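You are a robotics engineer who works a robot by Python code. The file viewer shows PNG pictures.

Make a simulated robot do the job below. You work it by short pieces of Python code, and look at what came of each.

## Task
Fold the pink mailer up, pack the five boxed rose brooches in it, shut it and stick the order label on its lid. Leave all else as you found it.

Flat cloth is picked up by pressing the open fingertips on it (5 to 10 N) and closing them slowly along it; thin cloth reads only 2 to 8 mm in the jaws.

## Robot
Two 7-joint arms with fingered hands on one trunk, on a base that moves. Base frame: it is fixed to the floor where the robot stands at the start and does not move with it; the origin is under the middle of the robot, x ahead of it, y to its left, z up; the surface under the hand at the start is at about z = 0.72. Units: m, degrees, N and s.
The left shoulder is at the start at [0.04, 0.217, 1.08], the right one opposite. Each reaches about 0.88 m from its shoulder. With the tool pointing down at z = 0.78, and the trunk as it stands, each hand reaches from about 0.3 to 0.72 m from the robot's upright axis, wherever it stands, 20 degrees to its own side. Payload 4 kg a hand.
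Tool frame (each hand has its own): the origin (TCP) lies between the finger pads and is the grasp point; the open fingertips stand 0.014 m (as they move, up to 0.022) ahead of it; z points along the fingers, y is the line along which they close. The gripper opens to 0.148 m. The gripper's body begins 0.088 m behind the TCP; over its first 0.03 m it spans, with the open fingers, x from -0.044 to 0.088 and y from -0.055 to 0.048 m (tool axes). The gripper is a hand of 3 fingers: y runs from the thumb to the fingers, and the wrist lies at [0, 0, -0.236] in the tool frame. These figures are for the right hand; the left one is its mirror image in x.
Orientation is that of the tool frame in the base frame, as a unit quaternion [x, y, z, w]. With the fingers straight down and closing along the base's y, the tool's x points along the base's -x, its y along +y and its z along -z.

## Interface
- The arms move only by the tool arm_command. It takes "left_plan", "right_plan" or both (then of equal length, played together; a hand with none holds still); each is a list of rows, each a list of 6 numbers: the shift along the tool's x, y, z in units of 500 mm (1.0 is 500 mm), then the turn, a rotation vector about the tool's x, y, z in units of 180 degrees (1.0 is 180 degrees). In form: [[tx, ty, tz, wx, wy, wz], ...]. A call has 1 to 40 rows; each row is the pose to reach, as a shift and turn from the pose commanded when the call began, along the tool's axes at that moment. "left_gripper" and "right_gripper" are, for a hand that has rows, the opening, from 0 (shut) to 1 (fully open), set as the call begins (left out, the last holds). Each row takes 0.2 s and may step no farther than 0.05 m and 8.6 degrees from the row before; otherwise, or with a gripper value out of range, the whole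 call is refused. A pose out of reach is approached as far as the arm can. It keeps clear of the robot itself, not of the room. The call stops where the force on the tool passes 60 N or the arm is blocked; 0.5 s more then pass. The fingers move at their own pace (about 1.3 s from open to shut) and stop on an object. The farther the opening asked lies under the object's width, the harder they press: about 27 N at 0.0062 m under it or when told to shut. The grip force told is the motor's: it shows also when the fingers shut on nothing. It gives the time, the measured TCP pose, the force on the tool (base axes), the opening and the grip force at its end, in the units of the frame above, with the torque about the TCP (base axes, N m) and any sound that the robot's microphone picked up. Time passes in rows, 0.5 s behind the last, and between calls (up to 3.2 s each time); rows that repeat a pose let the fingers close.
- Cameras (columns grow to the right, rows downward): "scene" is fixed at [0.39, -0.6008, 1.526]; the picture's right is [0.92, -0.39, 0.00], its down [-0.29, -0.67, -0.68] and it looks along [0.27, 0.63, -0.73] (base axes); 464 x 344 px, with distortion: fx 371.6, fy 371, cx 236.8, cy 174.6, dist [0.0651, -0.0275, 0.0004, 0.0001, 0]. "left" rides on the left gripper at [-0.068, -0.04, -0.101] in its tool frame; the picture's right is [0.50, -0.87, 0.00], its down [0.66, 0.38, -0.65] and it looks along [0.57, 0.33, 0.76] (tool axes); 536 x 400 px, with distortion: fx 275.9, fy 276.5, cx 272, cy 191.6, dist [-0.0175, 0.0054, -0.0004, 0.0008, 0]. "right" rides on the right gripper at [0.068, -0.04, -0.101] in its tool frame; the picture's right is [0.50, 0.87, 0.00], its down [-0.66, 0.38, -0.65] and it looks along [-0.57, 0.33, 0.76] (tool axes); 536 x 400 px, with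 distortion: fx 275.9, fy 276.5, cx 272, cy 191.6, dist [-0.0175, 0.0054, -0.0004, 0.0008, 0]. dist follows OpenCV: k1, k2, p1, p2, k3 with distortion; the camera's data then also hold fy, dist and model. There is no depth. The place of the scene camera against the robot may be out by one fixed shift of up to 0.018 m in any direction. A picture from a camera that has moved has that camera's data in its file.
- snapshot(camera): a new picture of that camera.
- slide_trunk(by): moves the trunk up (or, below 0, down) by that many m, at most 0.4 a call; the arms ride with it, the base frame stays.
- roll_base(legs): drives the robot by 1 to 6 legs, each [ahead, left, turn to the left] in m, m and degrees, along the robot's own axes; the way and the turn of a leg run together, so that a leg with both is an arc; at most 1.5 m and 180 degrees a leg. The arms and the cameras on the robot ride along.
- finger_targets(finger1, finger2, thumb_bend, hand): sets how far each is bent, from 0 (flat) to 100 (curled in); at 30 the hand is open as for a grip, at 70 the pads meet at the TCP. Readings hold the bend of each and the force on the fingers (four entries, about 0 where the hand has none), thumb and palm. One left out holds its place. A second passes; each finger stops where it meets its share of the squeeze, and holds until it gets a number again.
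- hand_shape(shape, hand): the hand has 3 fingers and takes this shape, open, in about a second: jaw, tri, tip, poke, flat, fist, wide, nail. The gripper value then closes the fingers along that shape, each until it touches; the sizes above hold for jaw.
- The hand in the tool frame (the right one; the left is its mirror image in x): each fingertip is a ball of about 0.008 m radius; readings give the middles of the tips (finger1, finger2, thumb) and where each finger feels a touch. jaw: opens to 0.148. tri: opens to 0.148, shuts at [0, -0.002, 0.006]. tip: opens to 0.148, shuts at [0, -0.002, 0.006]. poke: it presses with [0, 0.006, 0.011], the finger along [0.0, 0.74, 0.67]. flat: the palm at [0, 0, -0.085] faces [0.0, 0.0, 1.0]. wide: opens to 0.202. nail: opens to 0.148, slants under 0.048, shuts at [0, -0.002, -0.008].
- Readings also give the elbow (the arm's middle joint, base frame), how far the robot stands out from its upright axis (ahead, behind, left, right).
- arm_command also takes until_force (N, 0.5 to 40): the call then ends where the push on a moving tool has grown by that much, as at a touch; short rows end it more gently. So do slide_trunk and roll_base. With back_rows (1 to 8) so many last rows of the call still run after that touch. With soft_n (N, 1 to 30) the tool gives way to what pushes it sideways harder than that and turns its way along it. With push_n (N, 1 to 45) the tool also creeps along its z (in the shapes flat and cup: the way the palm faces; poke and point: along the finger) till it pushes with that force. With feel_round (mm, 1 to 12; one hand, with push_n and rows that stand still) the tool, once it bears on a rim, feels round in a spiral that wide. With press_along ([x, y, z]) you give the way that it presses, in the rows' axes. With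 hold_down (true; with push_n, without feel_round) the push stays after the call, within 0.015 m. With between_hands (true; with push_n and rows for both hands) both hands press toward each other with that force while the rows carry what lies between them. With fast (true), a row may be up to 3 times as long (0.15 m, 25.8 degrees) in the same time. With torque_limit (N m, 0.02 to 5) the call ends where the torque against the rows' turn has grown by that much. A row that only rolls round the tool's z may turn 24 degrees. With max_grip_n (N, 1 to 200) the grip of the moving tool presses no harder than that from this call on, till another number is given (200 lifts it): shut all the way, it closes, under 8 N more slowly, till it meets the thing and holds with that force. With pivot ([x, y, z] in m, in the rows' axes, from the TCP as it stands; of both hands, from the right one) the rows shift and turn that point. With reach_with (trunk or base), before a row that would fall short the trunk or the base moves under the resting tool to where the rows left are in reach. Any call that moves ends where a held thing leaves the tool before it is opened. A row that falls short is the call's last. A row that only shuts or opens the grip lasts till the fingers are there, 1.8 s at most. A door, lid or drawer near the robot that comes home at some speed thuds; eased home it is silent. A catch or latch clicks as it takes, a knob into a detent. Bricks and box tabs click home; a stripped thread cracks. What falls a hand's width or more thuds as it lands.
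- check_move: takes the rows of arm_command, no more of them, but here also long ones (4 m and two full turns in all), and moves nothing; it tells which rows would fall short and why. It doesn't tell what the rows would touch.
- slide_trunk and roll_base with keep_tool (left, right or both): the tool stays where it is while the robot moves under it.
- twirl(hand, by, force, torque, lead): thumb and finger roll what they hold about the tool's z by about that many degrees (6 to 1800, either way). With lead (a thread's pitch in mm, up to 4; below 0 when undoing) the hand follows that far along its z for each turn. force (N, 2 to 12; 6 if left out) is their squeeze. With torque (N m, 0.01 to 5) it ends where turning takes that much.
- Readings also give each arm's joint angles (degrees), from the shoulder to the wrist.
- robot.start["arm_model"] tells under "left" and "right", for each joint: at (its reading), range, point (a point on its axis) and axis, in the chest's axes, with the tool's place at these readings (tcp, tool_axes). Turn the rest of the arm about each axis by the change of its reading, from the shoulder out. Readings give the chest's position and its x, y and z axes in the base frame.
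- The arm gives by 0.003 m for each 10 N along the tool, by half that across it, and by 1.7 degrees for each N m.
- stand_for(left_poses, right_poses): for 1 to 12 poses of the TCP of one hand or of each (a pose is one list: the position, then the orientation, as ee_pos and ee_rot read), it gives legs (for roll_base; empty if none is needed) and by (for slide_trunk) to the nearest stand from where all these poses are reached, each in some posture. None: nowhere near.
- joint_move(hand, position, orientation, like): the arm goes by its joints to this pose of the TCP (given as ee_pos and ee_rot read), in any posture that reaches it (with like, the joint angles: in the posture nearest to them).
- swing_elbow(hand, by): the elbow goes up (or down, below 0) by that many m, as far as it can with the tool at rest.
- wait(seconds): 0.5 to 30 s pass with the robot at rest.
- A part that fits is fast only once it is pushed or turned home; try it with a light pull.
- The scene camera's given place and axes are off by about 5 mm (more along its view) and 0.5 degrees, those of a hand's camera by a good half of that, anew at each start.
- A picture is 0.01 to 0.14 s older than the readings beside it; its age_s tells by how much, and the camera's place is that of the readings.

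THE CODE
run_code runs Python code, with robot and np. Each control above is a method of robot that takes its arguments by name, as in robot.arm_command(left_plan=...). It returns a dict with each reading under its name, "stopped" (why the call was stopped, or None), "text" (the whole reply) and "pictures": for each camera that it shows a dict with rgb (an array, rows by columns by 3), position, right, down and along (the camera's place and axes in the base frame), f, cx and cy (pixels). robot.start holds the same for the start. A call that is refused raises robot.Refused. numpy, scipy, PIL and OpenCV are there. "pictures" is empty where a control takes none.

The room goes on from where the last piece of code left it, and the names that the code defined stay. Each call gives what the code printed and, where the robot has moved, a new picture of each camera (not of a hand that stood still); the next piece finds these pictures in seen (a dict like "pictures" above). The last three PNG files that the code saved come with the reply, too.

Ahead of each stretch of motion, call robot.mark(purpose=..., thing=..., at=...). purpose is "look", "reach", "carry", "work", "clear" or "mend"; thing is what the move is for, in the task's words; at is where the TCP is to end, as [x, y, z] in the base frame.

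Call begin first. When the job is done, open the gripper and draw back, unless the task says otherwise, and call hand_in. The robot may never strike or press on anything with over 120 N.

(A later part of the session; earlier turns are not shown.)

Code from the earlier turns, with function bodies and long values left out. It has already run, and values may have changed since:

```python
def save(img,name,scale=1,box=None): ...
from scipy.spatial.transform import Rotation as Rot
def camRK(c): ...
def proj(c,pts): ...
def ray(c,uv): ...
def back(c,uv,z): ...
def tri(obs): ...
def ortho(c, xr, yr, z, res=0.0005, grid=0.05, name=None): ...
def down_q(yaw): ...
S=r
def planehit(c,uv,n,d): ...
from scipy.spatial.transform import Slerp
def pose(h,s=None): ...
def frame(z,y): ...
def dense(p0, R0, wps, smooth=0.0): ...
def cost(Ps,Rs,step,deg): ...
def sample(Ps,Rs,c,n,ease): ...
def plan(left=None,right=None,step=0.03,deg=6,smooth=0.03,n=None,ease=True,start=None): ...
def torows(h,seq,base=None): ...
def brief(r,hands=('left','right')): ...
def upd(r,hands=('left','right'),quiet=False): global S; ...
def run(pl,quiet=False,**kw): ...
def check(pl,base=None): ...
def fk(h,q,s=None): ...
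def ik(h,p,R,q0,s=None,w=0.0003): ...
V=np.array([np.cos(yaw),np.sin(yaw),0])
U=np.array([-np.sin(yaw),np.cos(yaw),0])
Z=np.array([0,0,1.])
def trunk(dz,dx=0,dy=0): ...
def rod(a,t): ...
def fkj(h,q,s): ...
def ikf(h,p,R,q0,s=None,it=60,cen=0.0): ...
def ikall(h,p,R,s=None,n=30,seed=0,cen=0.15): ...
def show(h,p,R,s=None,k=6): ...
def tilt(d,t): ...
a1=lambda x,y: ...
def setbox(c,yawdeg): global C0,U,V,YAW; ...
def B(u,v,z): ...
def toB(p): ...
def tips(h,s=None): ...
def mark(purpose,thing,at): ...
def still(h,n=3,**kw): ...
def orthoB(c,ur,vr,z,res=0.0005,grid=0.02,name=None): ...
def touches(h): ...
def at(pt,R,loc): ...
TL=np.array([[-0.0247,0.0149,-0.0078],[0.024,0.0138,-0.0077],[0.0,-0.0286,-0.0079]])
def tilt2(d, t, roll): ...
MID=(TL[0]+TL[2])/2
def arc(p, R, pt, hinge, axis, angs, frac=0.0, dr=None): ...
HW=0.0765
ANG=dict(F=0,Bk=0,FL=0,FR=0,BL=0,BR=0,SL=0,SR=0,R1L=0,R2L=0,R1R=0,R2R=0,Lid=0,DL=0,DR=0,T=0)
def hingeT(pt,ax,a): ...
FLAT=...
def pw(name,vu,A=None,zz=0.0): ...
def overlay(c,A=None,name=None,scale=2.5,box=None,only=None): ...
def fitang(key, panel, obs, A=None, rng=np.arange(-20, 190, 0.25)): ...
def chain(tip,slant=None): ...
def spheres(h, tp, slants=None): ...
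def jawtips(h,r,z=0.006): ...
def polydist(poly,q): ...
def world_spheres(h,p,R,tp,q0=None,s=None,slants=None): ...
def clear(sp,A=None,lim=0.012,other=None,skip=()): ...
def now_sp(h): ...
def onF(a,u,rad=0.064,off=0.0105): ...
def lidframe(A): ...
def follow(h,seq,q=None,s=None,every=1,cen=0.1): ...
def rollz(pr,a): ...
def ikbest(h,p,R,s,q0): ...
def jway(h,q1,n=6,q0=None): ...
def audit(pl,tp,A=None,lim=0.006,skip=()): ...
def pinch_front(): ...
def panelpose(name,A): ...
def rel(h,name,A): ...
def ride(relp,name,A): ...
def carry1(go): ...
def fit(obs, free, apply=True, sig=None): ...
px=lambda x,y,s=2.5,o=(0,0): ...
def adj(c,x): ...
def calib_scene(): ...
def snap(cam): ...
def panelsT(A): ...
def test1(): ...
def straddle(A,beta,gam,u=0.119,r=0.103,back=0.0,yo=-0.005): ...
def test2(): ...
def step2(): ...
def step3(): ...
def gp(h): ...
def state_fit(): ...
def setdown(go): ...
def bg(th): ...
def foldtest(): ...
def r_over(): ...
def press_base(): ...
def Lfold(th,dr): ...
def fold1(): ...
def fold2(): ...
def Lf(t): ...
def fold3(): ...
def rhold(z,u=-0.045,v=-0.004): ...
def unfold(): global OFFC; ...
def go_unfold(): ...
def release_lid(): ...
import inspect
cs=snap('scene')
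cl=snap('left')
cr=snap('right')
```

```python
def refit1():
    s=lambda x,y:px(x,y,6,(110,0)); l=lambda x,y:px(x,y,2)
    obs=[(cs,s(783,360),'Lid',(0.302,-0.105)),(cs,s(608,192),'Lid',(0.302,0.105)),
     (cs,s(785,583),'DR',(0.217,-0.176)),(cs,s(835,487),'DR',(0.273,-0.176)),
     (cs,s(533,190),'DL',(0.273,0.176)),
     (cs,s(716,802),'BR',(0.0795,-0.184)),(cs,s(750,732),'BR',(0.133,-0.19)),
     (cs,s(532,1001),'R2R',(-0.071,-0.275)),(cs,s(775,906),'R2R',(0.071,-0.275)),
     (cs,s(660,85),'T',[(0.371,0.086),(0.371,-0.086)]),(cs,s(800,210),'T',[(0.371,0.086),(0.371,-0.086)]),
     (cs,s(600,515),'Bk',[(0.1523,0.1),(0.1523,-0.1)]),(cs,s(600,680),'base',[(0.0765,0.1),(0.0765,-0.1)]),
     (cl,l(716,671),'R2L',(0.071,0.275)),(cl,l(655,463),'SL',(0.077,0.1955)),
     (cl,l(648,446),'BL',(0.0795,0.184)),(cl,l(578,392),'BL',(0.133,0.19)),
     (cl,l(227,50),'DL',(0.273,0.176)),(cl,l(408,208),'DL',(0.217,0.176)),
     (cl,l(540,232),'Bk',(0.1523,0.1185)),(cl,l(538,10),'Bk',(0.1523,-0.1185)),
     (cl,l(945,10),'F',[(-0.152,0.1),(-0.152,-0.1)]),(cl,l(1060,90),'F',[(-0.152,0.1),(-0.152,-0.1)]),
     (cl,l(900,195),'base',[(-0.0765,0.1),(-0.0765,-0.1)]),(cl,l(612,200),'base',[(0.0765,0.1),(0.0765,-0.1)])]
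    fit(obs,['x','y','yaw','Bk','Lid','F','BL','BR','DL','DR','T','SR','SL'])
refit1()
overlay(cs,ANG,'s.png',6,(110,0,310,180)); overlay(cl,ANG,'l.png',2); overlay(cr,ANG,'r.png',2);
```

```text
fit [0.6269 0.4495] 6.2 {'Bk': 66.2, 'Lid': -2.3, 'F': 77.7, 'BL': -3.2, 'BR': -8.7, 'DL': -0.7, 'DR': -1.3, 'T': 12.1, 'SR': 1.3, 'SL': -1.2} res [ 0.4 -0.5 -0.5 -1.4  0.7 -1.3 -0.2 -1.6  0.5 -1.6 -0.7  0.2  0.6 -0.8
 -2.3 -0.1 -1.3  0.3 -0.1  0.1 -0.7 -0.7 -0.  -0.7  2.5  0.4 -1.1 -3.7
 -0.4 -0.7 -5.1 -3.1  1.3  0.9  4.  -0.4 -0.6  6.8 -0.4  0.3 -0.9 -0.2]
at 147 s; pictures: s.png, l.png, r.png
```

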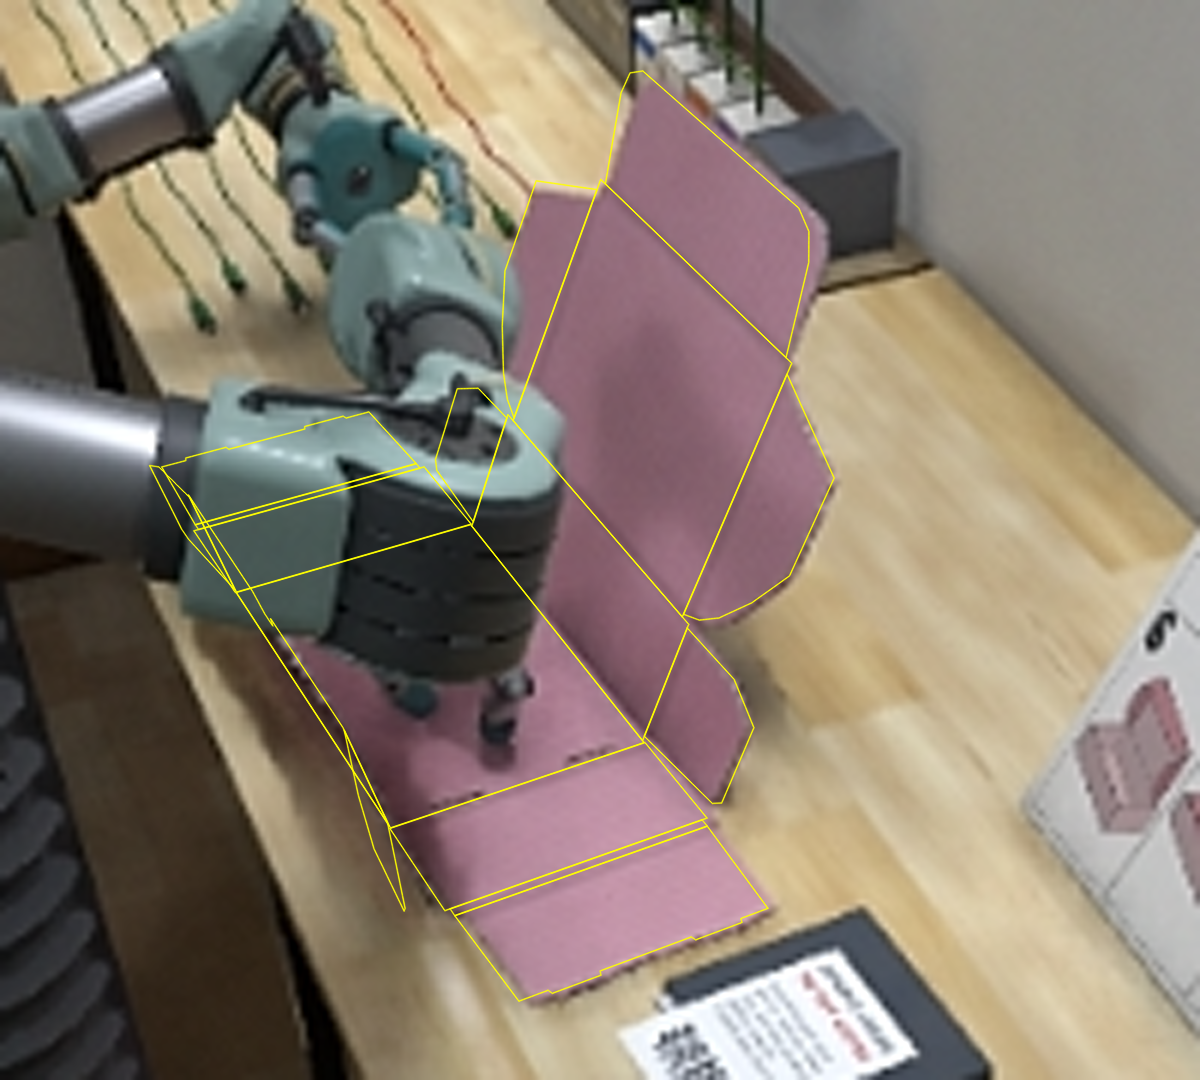

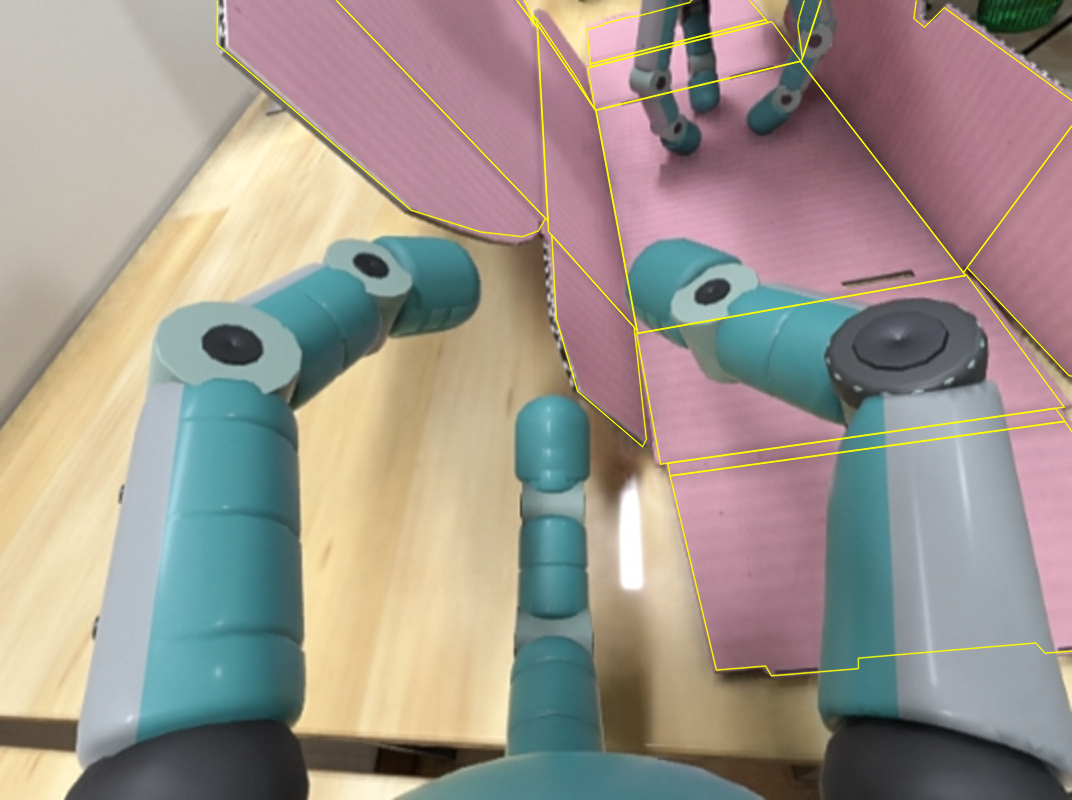

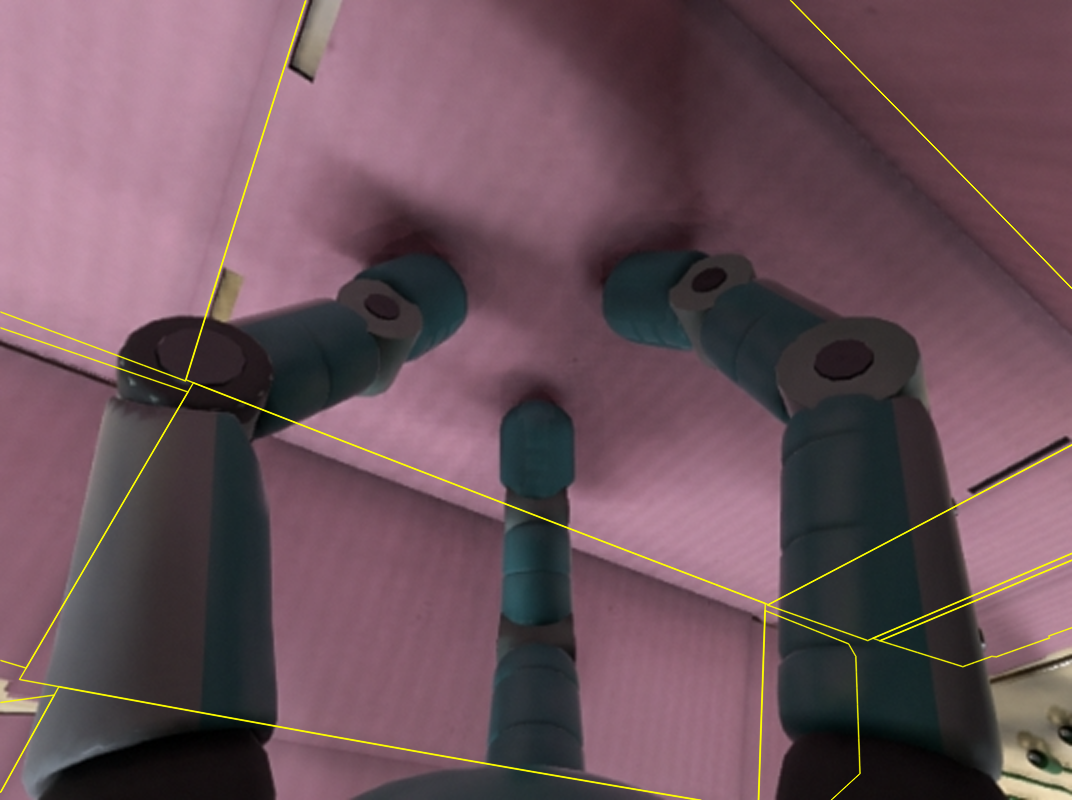

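```python
setbox((0.6315,0.4483),6.35)
ANG.update(Bk=67,Lid=-2,F=78,BL=-3,BR=-6,DL=0,DR=0,T=2,SL=0,SR=0)
def axB(R): return np.round([[R.apply(e)@U,R.apply(e)@V,R.apply(e)@Z] for e in np.eye(3)],2)
print('L axes (u,v,z) of x,y,z',axB(pose('left')[1]),toB(pose('left')[0]))
print('R tips in left cam',proj(cl,tips('right'))*2+0.5)
def pdist(sp,key,A):
    nm,W,r=sp[:3]; b=toB(W); X=np.c_[b[:,1],b[:,0],b[:,2],np.ones(len(b))]
    L=X@np.linalg.inv(panelsT(A)[key]).T; d=np.hypot(polydist(FLAT[key],L[:,:2]),L[:,2]+0.0009)-r-0.0009
    i=int(d.argmin()); return d[i],nm[i],L[i,:3]
def pushsim(h,seq,tp,key,A,panel=None,sub=4,show=True,skip=()):
    # angle to which the hand's spheres drive one crease
    A=dict(A); out=[]; p0,R0=seq[0]
    for j,(p,R) in enumerate(seq):
        for t in np.arange(1,sub+1)/sub:
            sp=world_spheres(h,p0+(p-p0)*t,Slerp([0,1],Rot.concatenate([R0,R]))(t),tp)
            while pdist(sp,panel or key,A)[0]<0 and A[key]<200: A[key]+=1
        d,nm,L=pdist(sp,panel or key,A); p0,R0=p,R; out.append(dict(A))
        if show: print(j,toB(p).round(3),key,A[key],'gap %.0f'%(d*1000),nm,(L*1000).round(0),'|',clear(sp,A,0.008,other=now_sp('right' if h=='left' else 'left'),skip=(panel or key,)+tuple(skip)))
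    return out
def earpt(key,A,a,r,w,off):
    A=dict(A); A[key]=a; sv=1 if key[0]=='B' else -1; su=1 if key[1]=='L' else -1
    return pw(key,[(sv*(HW+r),su*(0.1185+w))],A,-off)[0]
def probeR(su,tl,yw,roll=0):
    # hand comes from the side su, tl from upright, its back swung by yw toward the rear
    tl,yw=np.radians([tl,yw]); bk=(su*U*np.cos(yw)+V*np.sin(yw))*np.sin(tl)+Z*np.cos(tl)
    return frame(-bk,V)*Rot.from_euler('z',roll,degrees=True)
SHUT={h:jawtips(h,0.0085) for h in ('left','right')}
def earpath(key,A,angs,rs,ws,tl,yws,roll=0,off=0.019):
    su=1 if key[1]=='L' else -1; n=len(angs); f=lambda x:np.interp(np.linspace(0,1,n),np.linspace(0,1,len(np.atleast_1d(x))),np.atleast_1d(x))
    return [at(earpt(key,A,a,r,w,off),probeR(su,t,y,ro),(0,0,0.006)) for a,r,w,t,y,ro in zip(angs,f(rs),f(ws),f(tl),f(yws),f(roll))]
def t1():
    A=dict(ANG)
    s=earpath('BL',A,np.linspace(-22,136,12),(0.042,0.032),(0.055,0.045),55,(15,-15))
    pushsim('left',s,SHUT['left'],'BL',A)
    A['BL']=72
    s=earpath('FL',A,np.linspace(-28,136,12),(0.036,0.032),(0.055,0.045),55,(-15,10))
    pushsim('left',s,SHUT['left'],'FL',A)
t1()
```

```text
L axes (u,v,z) of x,y,z [[ 0.17 -0.29 -0.94]
 [ 0.06  0.96 -0.28]
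 [-0.98  0.01 -0.18]] [0.2288 0.0963 0.1151]
R tips in left cam [[755.4788 119.1488]
 [683.2316 134.5853]
 [702.1769 101.2432]]
0 [0.167 0.129 0.027] BL 1 gap 0 th-mid [132. 197.  -8.] | 
1 [0.174 0.118 0.031] BL 6 gap 0 th-mid [128. 199.  -7.] | 
2 [0.178 0.105 0.035] BL 14 gap 1 th-mid [125. 198.  -8.] | 
3 [0.179 0.091 0.04 ] BL 23 gap 0 th-mid [122. 195. -10.] | 
4 [0.176 0.079 0.044] BL 34 gap 1 th-tip [118. 192. -11.] | 
5 [0.17  0.067 0.048] BL 47 gap 1 th-tip [111. 176. -11.] | 
6 [0.162 0.057 0.051] BL 59 gap 0 th-tip [110. 176. -10.] | 
7 [0.152 0.05  0.053] BL 73 gap 0 f1-tip [119. 166. -11.] | 
8 [0.14  0.045 0.054] BL 88 gap 1 f1-tip [119. 166. -11.] | 
9 [0.128 0.043 0.054] BL 102 gap 0 f1-tip [118. 166. -11.] | 
10 [0.115 0.043 0.053] BL 116 gap 0 f1-tip [117. 166. -10.] | 
11 [0.104 0.046 0.05 ] BL 130 gap 0 f1-tip [116. 167. -11.] | 
0 [ 0.163 -0.127  0.03 ] FL -6 gap 13 f1-mid [-149.  174.  -22.] | 
1 [ 0.172 -0.115  0.032] FL -6 gap 1 f1-mid [-143.  180.  -11.] | 
2 [ 0.177 -0.102  0.034] FL 6 gap 0 f1-mid [-142.  183.  -10.] | 
3 [ 0.179 -0.088  0.037] FL 18 gap 0 f1-mid [-141.  185.  -10.] | 
4 [ 0.177 -0.074  0.039] FL 30 gap 0 f1-mid [-135.  184.  -11.] | 
5 [ 0.172 -0.061  0.042] FL 45 gap 1 f1-tip [-116.  170.  -11.] | 
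6 [ 0.164 -0.05   0.044] FL 59 gap 0 f1-tip [-115.  171.  -11.] | 
7 [ 0.153 -0.042  0.045] FL 73 gap 0 f1-tip [-115.  172.  -10.] | 
8 [ 0.141 -0.036  0.046] FL 87 gap 0 f1-tip [-114.  173.  -11.] | 
9 [ 0.129 -0.034  0.046] FL 100 gap 0 f1-tip [-114.  173.  -10.] | 
10 [ 0.116 -0.035  0.045] FL 114 gap 0 th-tip [-111.  159.  -11.] | 
11 [ 0.104 -0.038  0.044] FL 131 gap 0 th-tip [-111.  158.  -10.] |
at 147 s; pictures: none, as the robot has not moved
```

```python
def planBL():
    A=dict(ANG)
    s=earpath('BL',A,np.linspace(-14,130,12),(0.042,0.032),(0.056,0.046),55,(12,-14))
    w0=(B(0.222,0.128,0.062),probeR(1,62,10))
    w1=(B(0.185,0.135,0.032),s[0][1])
    return plan(left=[w0,w1]+s,step=0.014,deg=5,smooth=0.012)
PL=planBL(); print(len(PL['left']))
o=pushsim('left',PL['left'],SHUT['left'],'BL',ANG)
follow('left',PL['left'],every=4); check(PL)
```

```text
19
0 [0.228 0.1   0.108] BL -3 gap 50 f2-tip [178. 223.  20.] | 
1 [0.227 0.105 0.101] BL -3 gap 44 f2-tip [173. 223.  13.] | 
2 [0.226 0.109 0.093] BL -3 gap 38 f2-tip [167. 222.   6.] | 
3 [0.225 0.115 0.084] BL -3 gap 33 f2-tip [161. 222.  -3.] | 
4 [0.224 0.121 0.074] BL -3 gap 28 th-tip [157. 219.   1.] | 
5 [0.221 0.127 0.063] BL -3 gap 23 th-tip [148. 217.  -9.] | 
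6 [0.209 0.13  0.051] BL -3 gap 14 th-tip [139. 206. -17.] | 
7 [0.195 0.133 0.04 ] BL -3 gap 12 th-tip [134. 202. -19.] | 
8 [0.18  0.13  0.031] BL -3 gap 4 th-mid [132. 201. -10.] | 
9 [0.177 0.113 0.033] BL 9 gap 0 th-mid [126. 196.  -9.] | 
10 [0.18  0.096 0.039] BL 20 gap 0 th-mid [122. 195. -10.] | 
11 [0.177 0.079 0.044] BL 33 gap 0 th-tip [118. 192. -10.] | 
12 [0.17  0.065 0.049] BL 48 gap 0 th-tip [111. 176. -10.] | 
13 [0.16  0.055 0.052] BL 63 gap 1 th-tip [109. 176. -11.] | 
14 [0.148 0.048 0.054] BL 77 gap 0 f1-tip [119. 166. -10.] | 
15 [0.137 0.044 0.054] BL 91 gap 0 f1-tip [118. 166. -11.] | 
16 [0.127 0.042 0.054] BL 103 gap 0 f1-tip [118. 166. -11.] | 
17 [0.117 0.043 0.053] BL 114 gap 0 f1-tip [117. 167. -11.] | 
18 [0.108 0.044 0.051] BL 124 gap 0 f1-tip [116. 167. -10.] | 
0 [0.706 0.686 0.83 ] [  28.   29.   -3.   70.  143. -114.   62.] 0.0 [0.41 0.87 0.86]
4 [0.727 0.684 0.796] [  38.   28.  -12.   58.  138. -121.   51.] 0.0 [0.46 0.86 0.89]
8 [0.741 0.642 0.753] [  43.   24.  -20.   55.  125. -116.   46.] 0.0 [0.48 0.83 0.9 ]
12 [0.678 0.624 0.771] [ 25.  32. -18.  91. 117. -97.  55.] 0.0 [0.39 0.88 0.86]
16 [0.66  0.579 0.776] [ 18.  31. -20. 106. 100. -84.  62.] 0.0 [0.36 0.87 0.84]
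18 [0.663 0.561 0.773] [ 18.  29. -22. 108.  93. -80.  65.] 0.0 [0.36 0.86 0.83]
every row is in reach
left fingertips at the last pose, as now bent (base frame): [[0.681, 0.546, 0.791], [0.678, 0.574, 0.752], [0.639, 0.549, 0.767]]
at 147 s; pictures: scene
```

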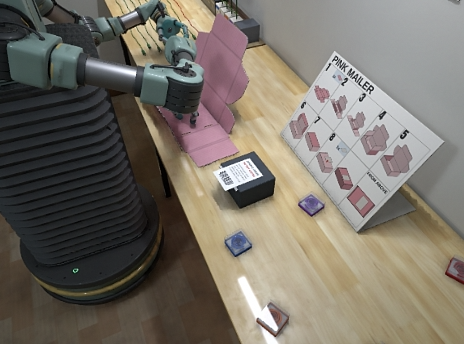

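```python
mark('work','back-left ear of the pink mailer',PL['left'][-1][0])
run(PL,left_gripper=0.0)
print(touches('left'))
cs=snap('scene'); cl=snap('left'); cr=snap('right')
ANG['BL']=124
overlay(cs,ANG,'s.png',6,(110,0,310,180)); overlay(cl,ANG,'l.png',2); overlay(cr,ANG,'r.png',2);
```

```text
t 151.6 stopped: None {}
  left pos [0.6628, 0.5605, 0.7743] F [-0.6, 0.7, 0.7] M [-0.02, 0.01, 0.03] w 0.0 gf 17.8 ff [0.1, 0.0, 0.0, 0.0, 0.0, 0.0] q [13.8, 14.1, -4.8, 109.4, 94.6, -104.5, 67.6]
   | right_touch: [-, -, [0.0016, -0.0279, 0.0147]]
   | left joints allow a turn about the tool's z of: [240.0, -100.0]
[]
at 152 s; pictures: scene, left, s.png, l.png, r.png
```

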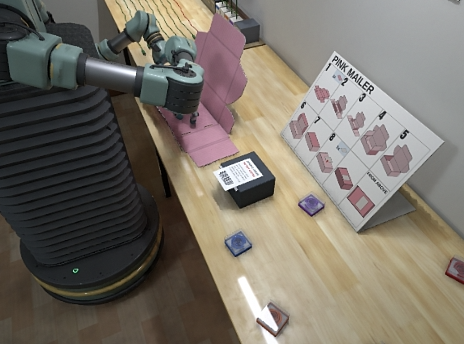

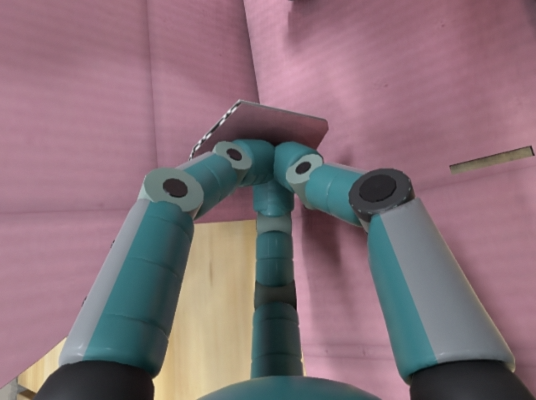

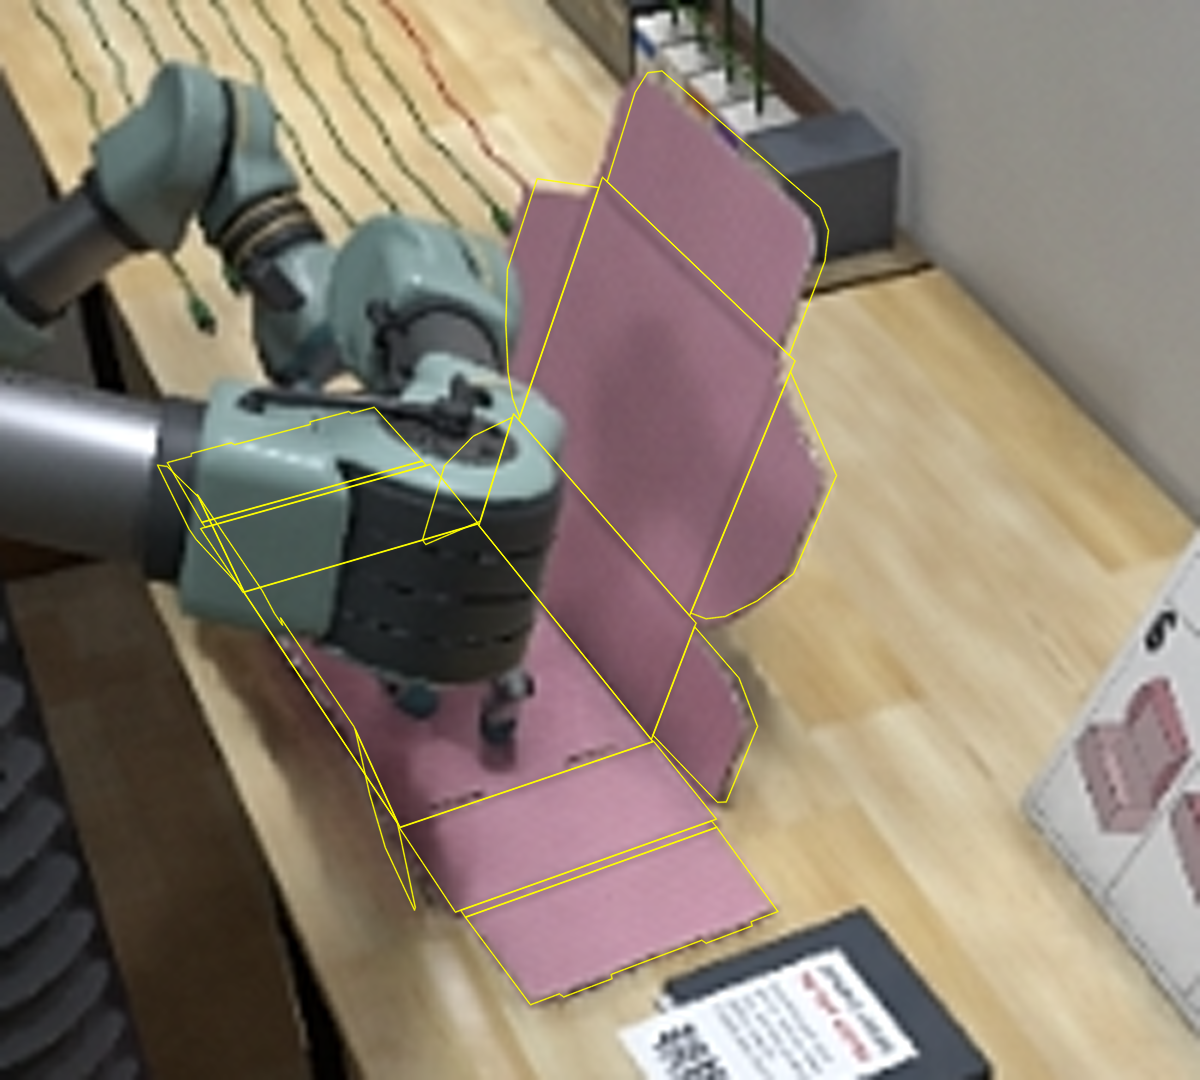

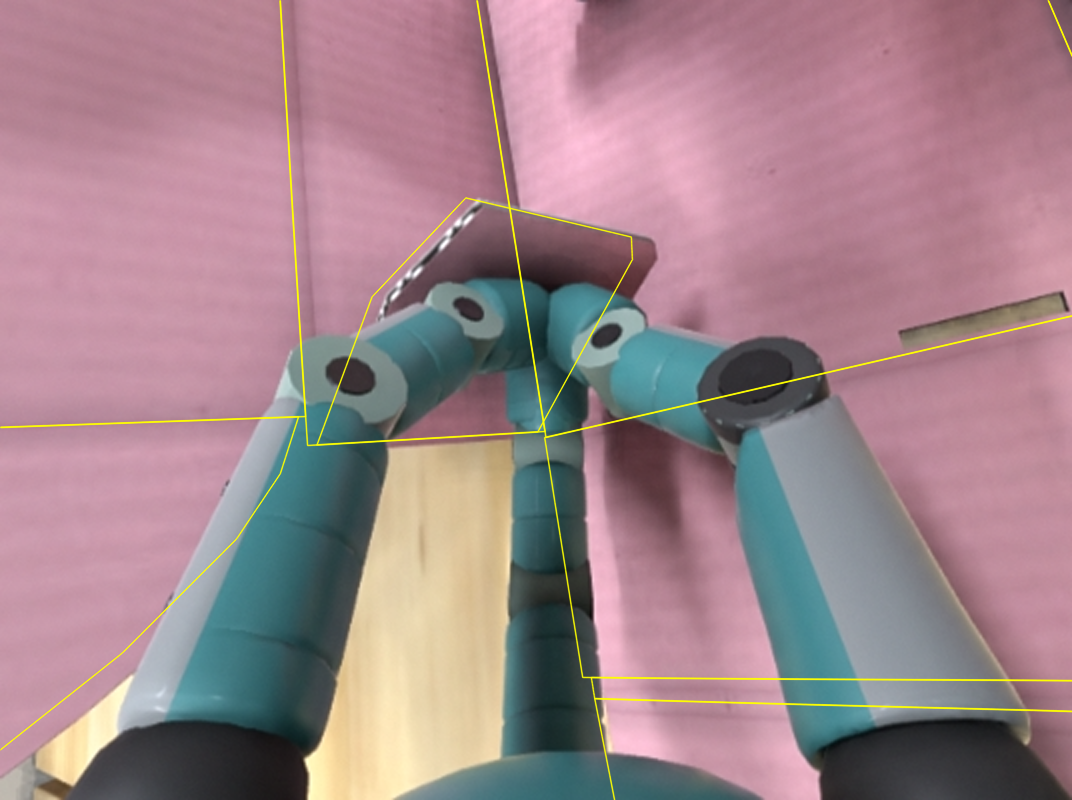

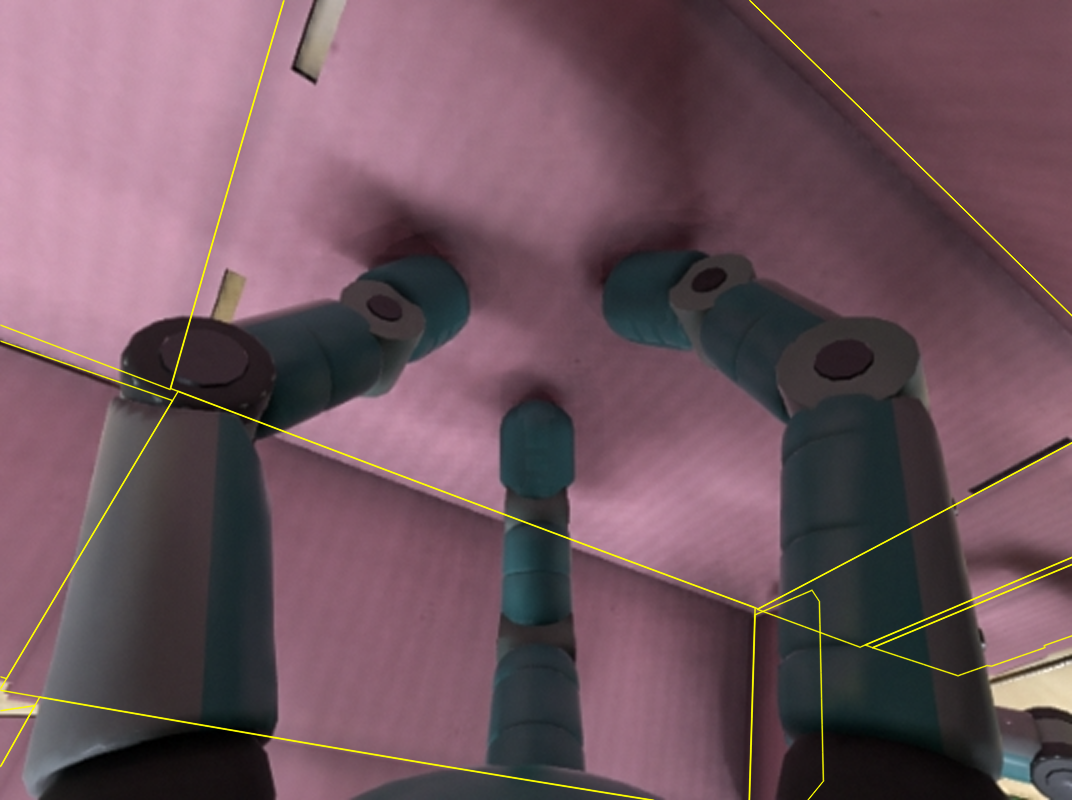

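```python
ANG.update(Bk=68,BL=120)
def planBL2():
    s=earpath('BL',dict(ANG),np.linspace(138,160,4),(0.032,0.032),(0.048,0.052),(54,50),(-18,-28))
    return plan(left=s,step=0.005,deg=3,smooth=0.004,ease=False)
PL=planBL2(); o=pushsim('left',PL['left'],SHUT['left'],'BL',ANG)
```

```text
0 [0.104 0.044 0.051] BL 129 gap 0 f1-tip [117. 168. -11.] | 
1 [0.1   0.044 0.05 ] BL 133 gap 0 f1-tip [116. 170. -11.] | 
2 [0.095 0.046 0.05 ] BL 138 gap 1 f1-tip [116. 171. -11.] | 
3 [0.091 0.047 0.049] BL 142 gap 1 f1-tip [116. 172. -11.] | 
4 [0.087 0.049 0.049] BL 146 gap 0 f1-tip [116. 173. -11.] | 
5 [0.084 0.051 0.048] BL 150 gap 0 f1-tip [116. 174. -11.] | 
6 [0.08  0.053 0.047] BL 154 gap 0 f1-tip [116. 175. -11.] |
at 152 s; pictures: none, as the robot has not moved
```

```python
mark('work','back-left ear of the pink mailer',PL['left'][-1][0])
run(PL,until_force=3.0)
print(toB(pose('left')[0]))
cs=snap('scene'); cl=snap('left')
ANG['BL']=150
overlay(cs,ANG,'s.png',6,(110,0,310,180)); overlay(cl,ANG,'l.png',2);
```

```text
t 153.7 stopped: None {}
  left pos [0.6767, 0.5332, 0.7686] F [0.3, -0.4, 0.5] M [-0.02, 0.0, 0.01] w 0.0 gf 18.1 ff [0.0, 0.1, 0.0, 0.0, 0.1, 0.0] q [11.9, 7.0, -8.1, 115.5, 74.1, -102.9, 69.9]
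   | right_touch: [[0.0234, 0.0076, 0.015], [-0.023, 0.0093, 0.0153], [0.0012, -0.0291, 0.0133]]
   | left joints allow a turn about the tool's z of: [360.0, -50.0]
[0.0794 0.0543 0.0466]
at 154 s; pictures: scene, left, s.png, l.png
```

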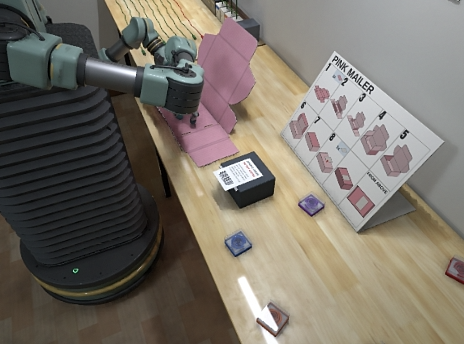

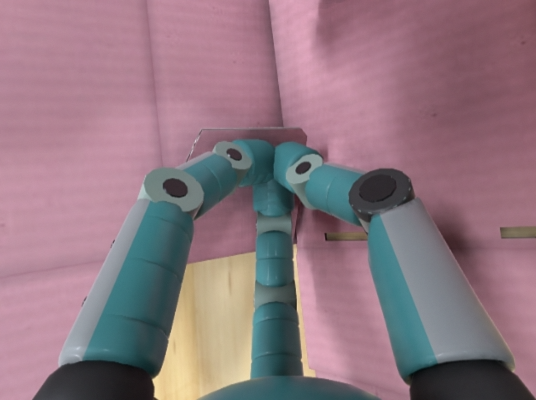

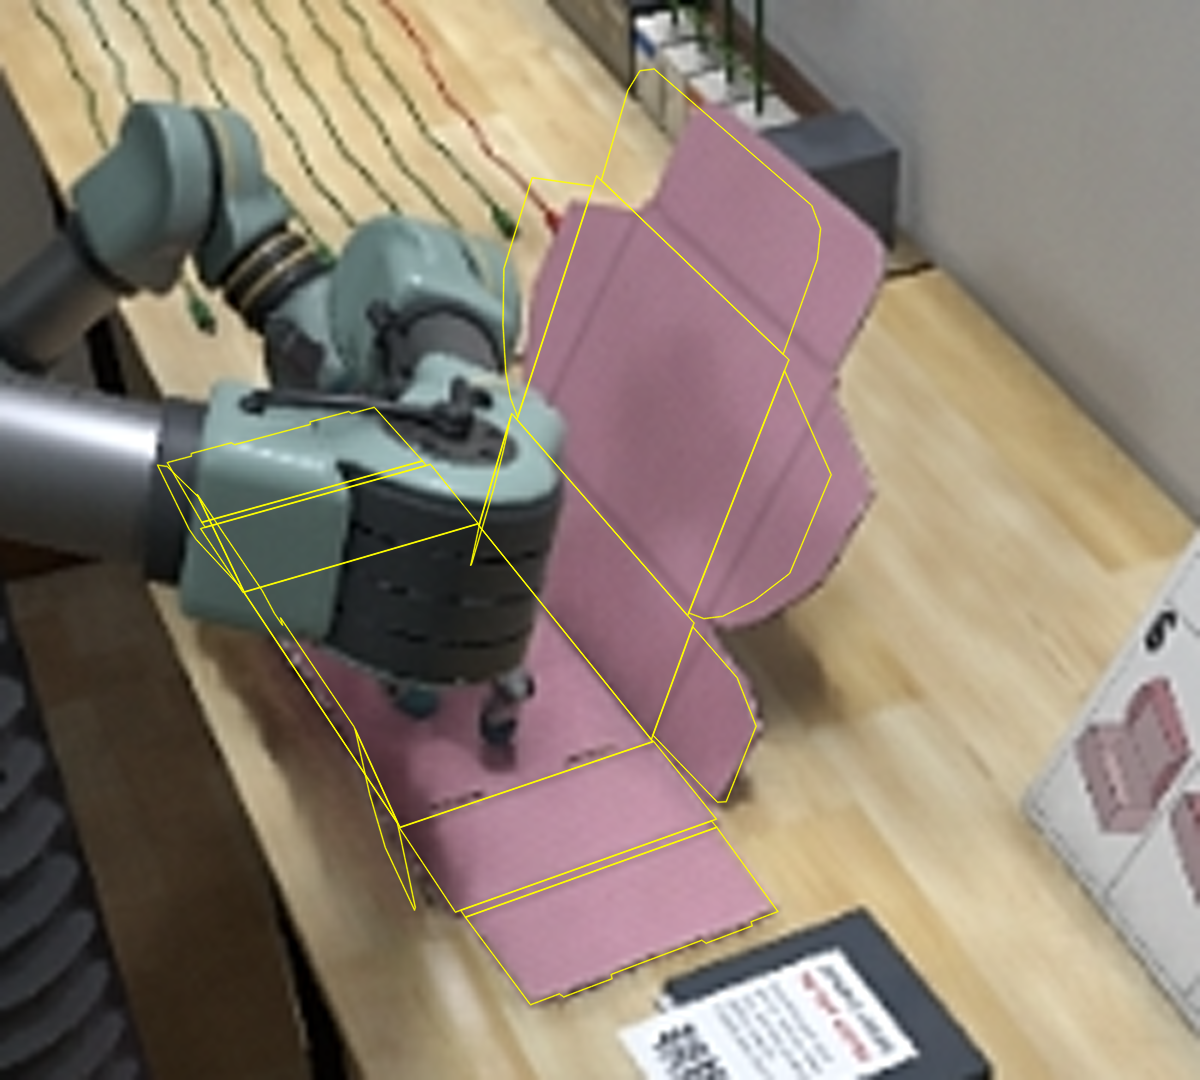

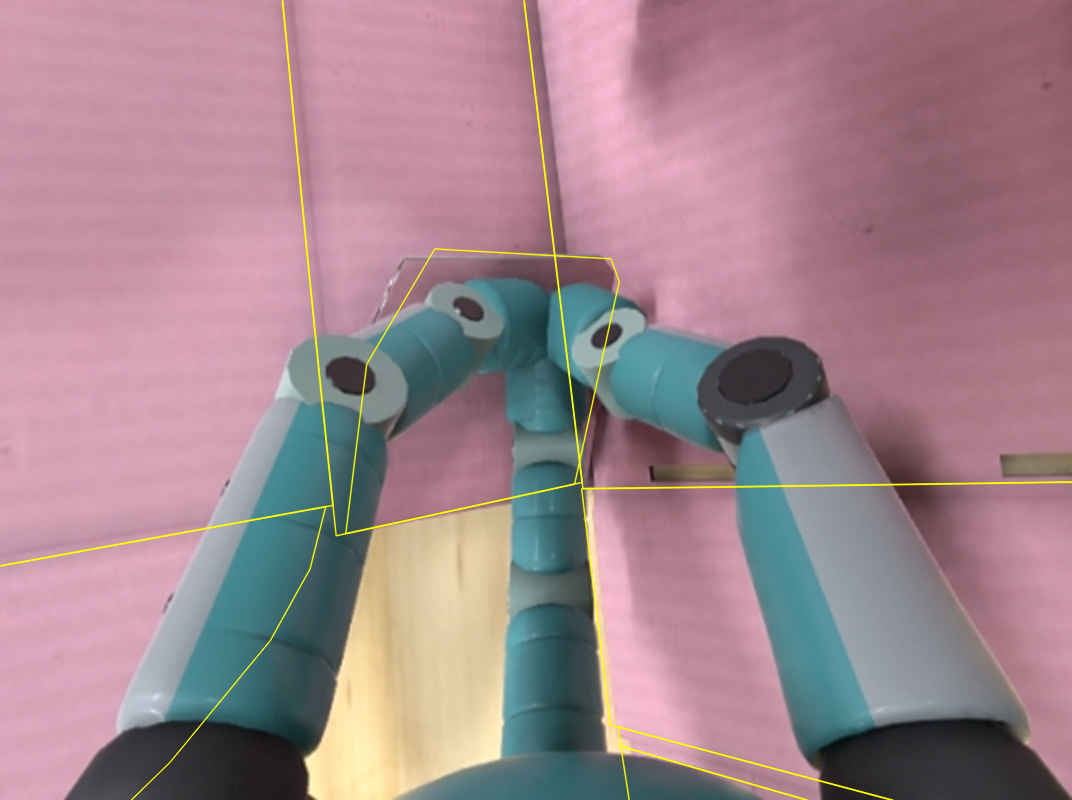

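```python
ANG.update(Bk=67,BL=76)
def planFL():
    A=dict(ANG)
    s=earpath('FL',A,np.linspace(-16,150,14),(0.033,0.025),(0.056,0.048,0.052),55,(-16,-5,14))
    w=[(B(0.115,0.034,0.048),probeR(1,53,-24)),(B(0.165,0.012,0.05),probeR(1,55,-20)),(B(0.212,-0.05,0.046),probeR(1,56,-18)),(B(0.214,-0.105,0.04),probeR(1,56,-18)),(B(0.19,-0.124,0.032),s[0][1])]
    a=plan(left=w,step=0.02,deg=5,smooth=0.014,ease=False)
    b=plan(left=s,step=0.014,deg=5,smooth=0.006,ease=False,start={'left':a['left'][-1]})
    return {'left':a['left']+b['left']}
PL=planFL(); print(len(PL['left']))
o=pushsim('left',PL['left'],SHUT['left'],'FL',ANG)
follow('left',PL['left'],every=4); check(PL)
```

```text
26
0 [0.097 0.045 0.047] FL -6 gap 59 palm [-173.  159.   77.] | f2-mid:BL=-7 f2-tip:BL=1
1 [0.114 0.035 0.048] FL -6 gap 56 palm [-174.  180.   71.] | f2-tip:BL=-9 f2-mid:BL=-5 f1-mid:BL=5
2 [0.132 0.027 0.049] FL -6 gap 55 th-prox [-149.  168.   66.] | f2-tip:BL=-9 f1-mid:BL=-8 f1-tip:BL=-8 th-tip:BL=-0
3 [0.15  0.019 0.049] FL -6 gap 51 th-prox [-141.  177.   62.] | f1-tip:BL=-4 th-tip:BL=0 f2-tip:BL=6
4 [0.167 0.008 0.05 ] FL -6 gap 44 th-prox [-134.  184.   55.] | 
5 [ 0.179 -0.007  0.049] FL -6 gap 32 th-prox [-137.  198.   41.] | 
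6 [ 0.191 -0.022  0.048] FL -6 gap 25 th-prox [-139.  212.   27.] | 
7 [ 0.203 -0.038  0.047] FL -6 gap 27 th-mid [-135.  219.   23.] | 
8 [ 0.211 -0.056  0.045] FL -6 gap 24 th-tip [-120.  210.   26.] | 
9 [ 0.213 -0.075  0.043] FL -6 gap 11 th-tip [-115.  206.   12.] | 
10 [ 0.213 -0.095  0.041] FL -6 gap 7 f1-tip [-123.  205.    6.] | 
11 [ 0.205 -0.112  0.037] FL -6 gap 5 f1-tip [-122.  199.  -13.] | 
12 [ 0.19  -0.124  0.032] FL -6 gap 13 f1-mid [-139.  197.  -22.] | 
13 [ 0.178 -0.12   0.03 ] FL -6 gap 7 f1-mid [-142.  186.  -17.] | 
14 [ 0.176 -0.109  0.03 ] FL -1 gap 1 f1-mid [-140.  182.  -11.] | 
15 [ 0.179 -0.096  0.032] FL 11 gap 1 f1-mid [-139.  184.  -12.] | 
16 [ 0.179 -0.083  0.034] FL 22 gap 0 f1-mid [-138.  186.  -11.] | 
17 [ 0.176 -0.07   0.036] FL 34 gap 0 f1-tip [-112.  170.  -11.] | 
18 [ 0.169 -0.058  0.038] FL 48 gap 0 f1-tip [-112.  170.  -10.] | 
19 [ 0.161 -0.048  0.039] FL 63 gap 1 f1-tip [-111.  170.  -11.] | 
20 [ 0.151 -0.039  0.04 ] FL 77 gap 1 f1-tip [-110.  172.  -11.] | 
21 [ 0.139 -0.033  0.041] FL 90 gap 1 f1-tip [-109.  174.  -11.] | 
22 [ 0.126 -0.03   0.041] FL 103 gap 1 f1-tip [-108.  176.  -11.] | 
23 [ 0.112 -0.03   0.04 ] FL 116 gap 0 th-tip [-105.  163.  -10.] | 
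24 [ 0.1   -0.033  0.039] FL 132 gap 0 th-tip [-105.  164.  -10.] | 
25 [ 0.088 -0.039  0.037] FL 147 gap 0 th-tip [-104.  166.  -10.] | 
0 [0.665 0.549 0.769] [ 11.  12.  -8. 116.  79. -99.  69.] 0.0 [0.33 0.76 0.79]
4 [0.621 0.615 0.772] [  4.  28.  -5. 118.  94. -88.  63.] 0.0 [0.28 0.86 0.81]
8 [0.553 0.652 0.767] [-10.  36.   0. 124. 100. -80.  55.] 0.0 [0.21 0.91 0.84]
12 [0.487 0.623 0.754] [-20.  36.  -2. 133.  93. -75.  55.] 0.0 [0.16 0.91 0.84]
16 [0.53  0.617 0.756] [ -7.  40. -10. 125.  98. -74.  57.] 0.0 [0.22 0.92 0.85]
20 [0.576 0.594 0.762] [ 10.  41. -23. 115. 106. -78.  59.] 0.0 [0.31 0.92 0.86]
24 [0.588 0.544 0.761] [ 23.  36. -35. 105. 113. -84.  61.] 0.0 [0.37 0.89 0.86]
25 [0.583 0.531 0.759] [ 25.  35. -38. 104. 115. -85.  62.] 0.0 [0.38 0.88 0.86]
every row is in reach
left fingertips at the last pose, as now bent (base frame): [[0.587, 0.523, 0.759], [0.587, 0.529, 0.75], [0.578, 0.527, 0.755]]
at 154 s; pictures: scene
```

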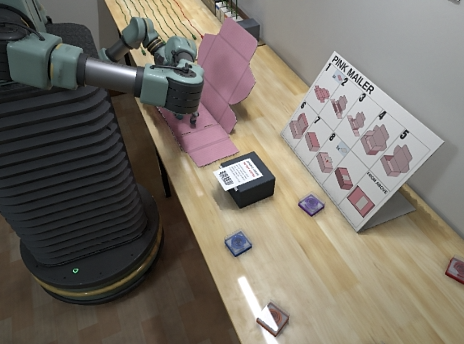

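```python
def planFL():
    A=dict(ANG)
    s=earpath('FL',A,np.linspace(-16,150,14),(0.033,0.025),(0.056,0.048,0.052),55,(-16,-5,14))
    w=[(B(0.115,0.034,0.048),probeR(1,53,-24)),(B(0.165,0.012,0.05),probeR(1,55,-20)),(B(0.216,-0.05,0.046),probeR(1,56,-18)),(B(0.22,-0.112,0.04),probeR(1,56,-18)),(B(0.19,-0.128,0.032),s[0][1])]
    a=plan(left=w,step=0.02,deg=5,smooth=0.014,ease=False)
    b=plan(left=s,step=0.014,deg=5,smooth=0.006,ease=False,start={'left':a['left'][-1]})
    return {'left':a['left']+b['left']}
PL=planFL()
mark('work','front-left ear of the pink mailer',PL['left'][-1][0])
run(PL)
print(toB(pose('left')[0]))
cs=snap('scene'); cl=snap('left'); cr=snap('right')
ANG['FL']=140
overlay(cs,ANG,'s.png',6,(110,0,310,180)); overlay(cl,ANG,'l.png',2); overlay(cr,ANG,'r.png',2);
```

```text
t 159.6 stopped: None {}
  left pos [0.5848, 0.5316, 0.7575] F [1.1, 1.1, 1.0] M [0.01, -0.02, 0.0] w 0.0 gf 18.3 ff [0.0, 0.0, 0.1, 0.0, 0.0, 0.0] q [16.7, 21.8, -17.9, 105.2, 114.7, -110.0, 71.6]
   | right_touch: [-, -, [0.0019, -0.027, 0.0144]]
   | left joints allow a turn about the tool's z of: [180.0, -110.0]
[ 0.088  -0.0372  0.0355]
at 160 s; pictures: scene, left, s.png, l.png, r.png
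```

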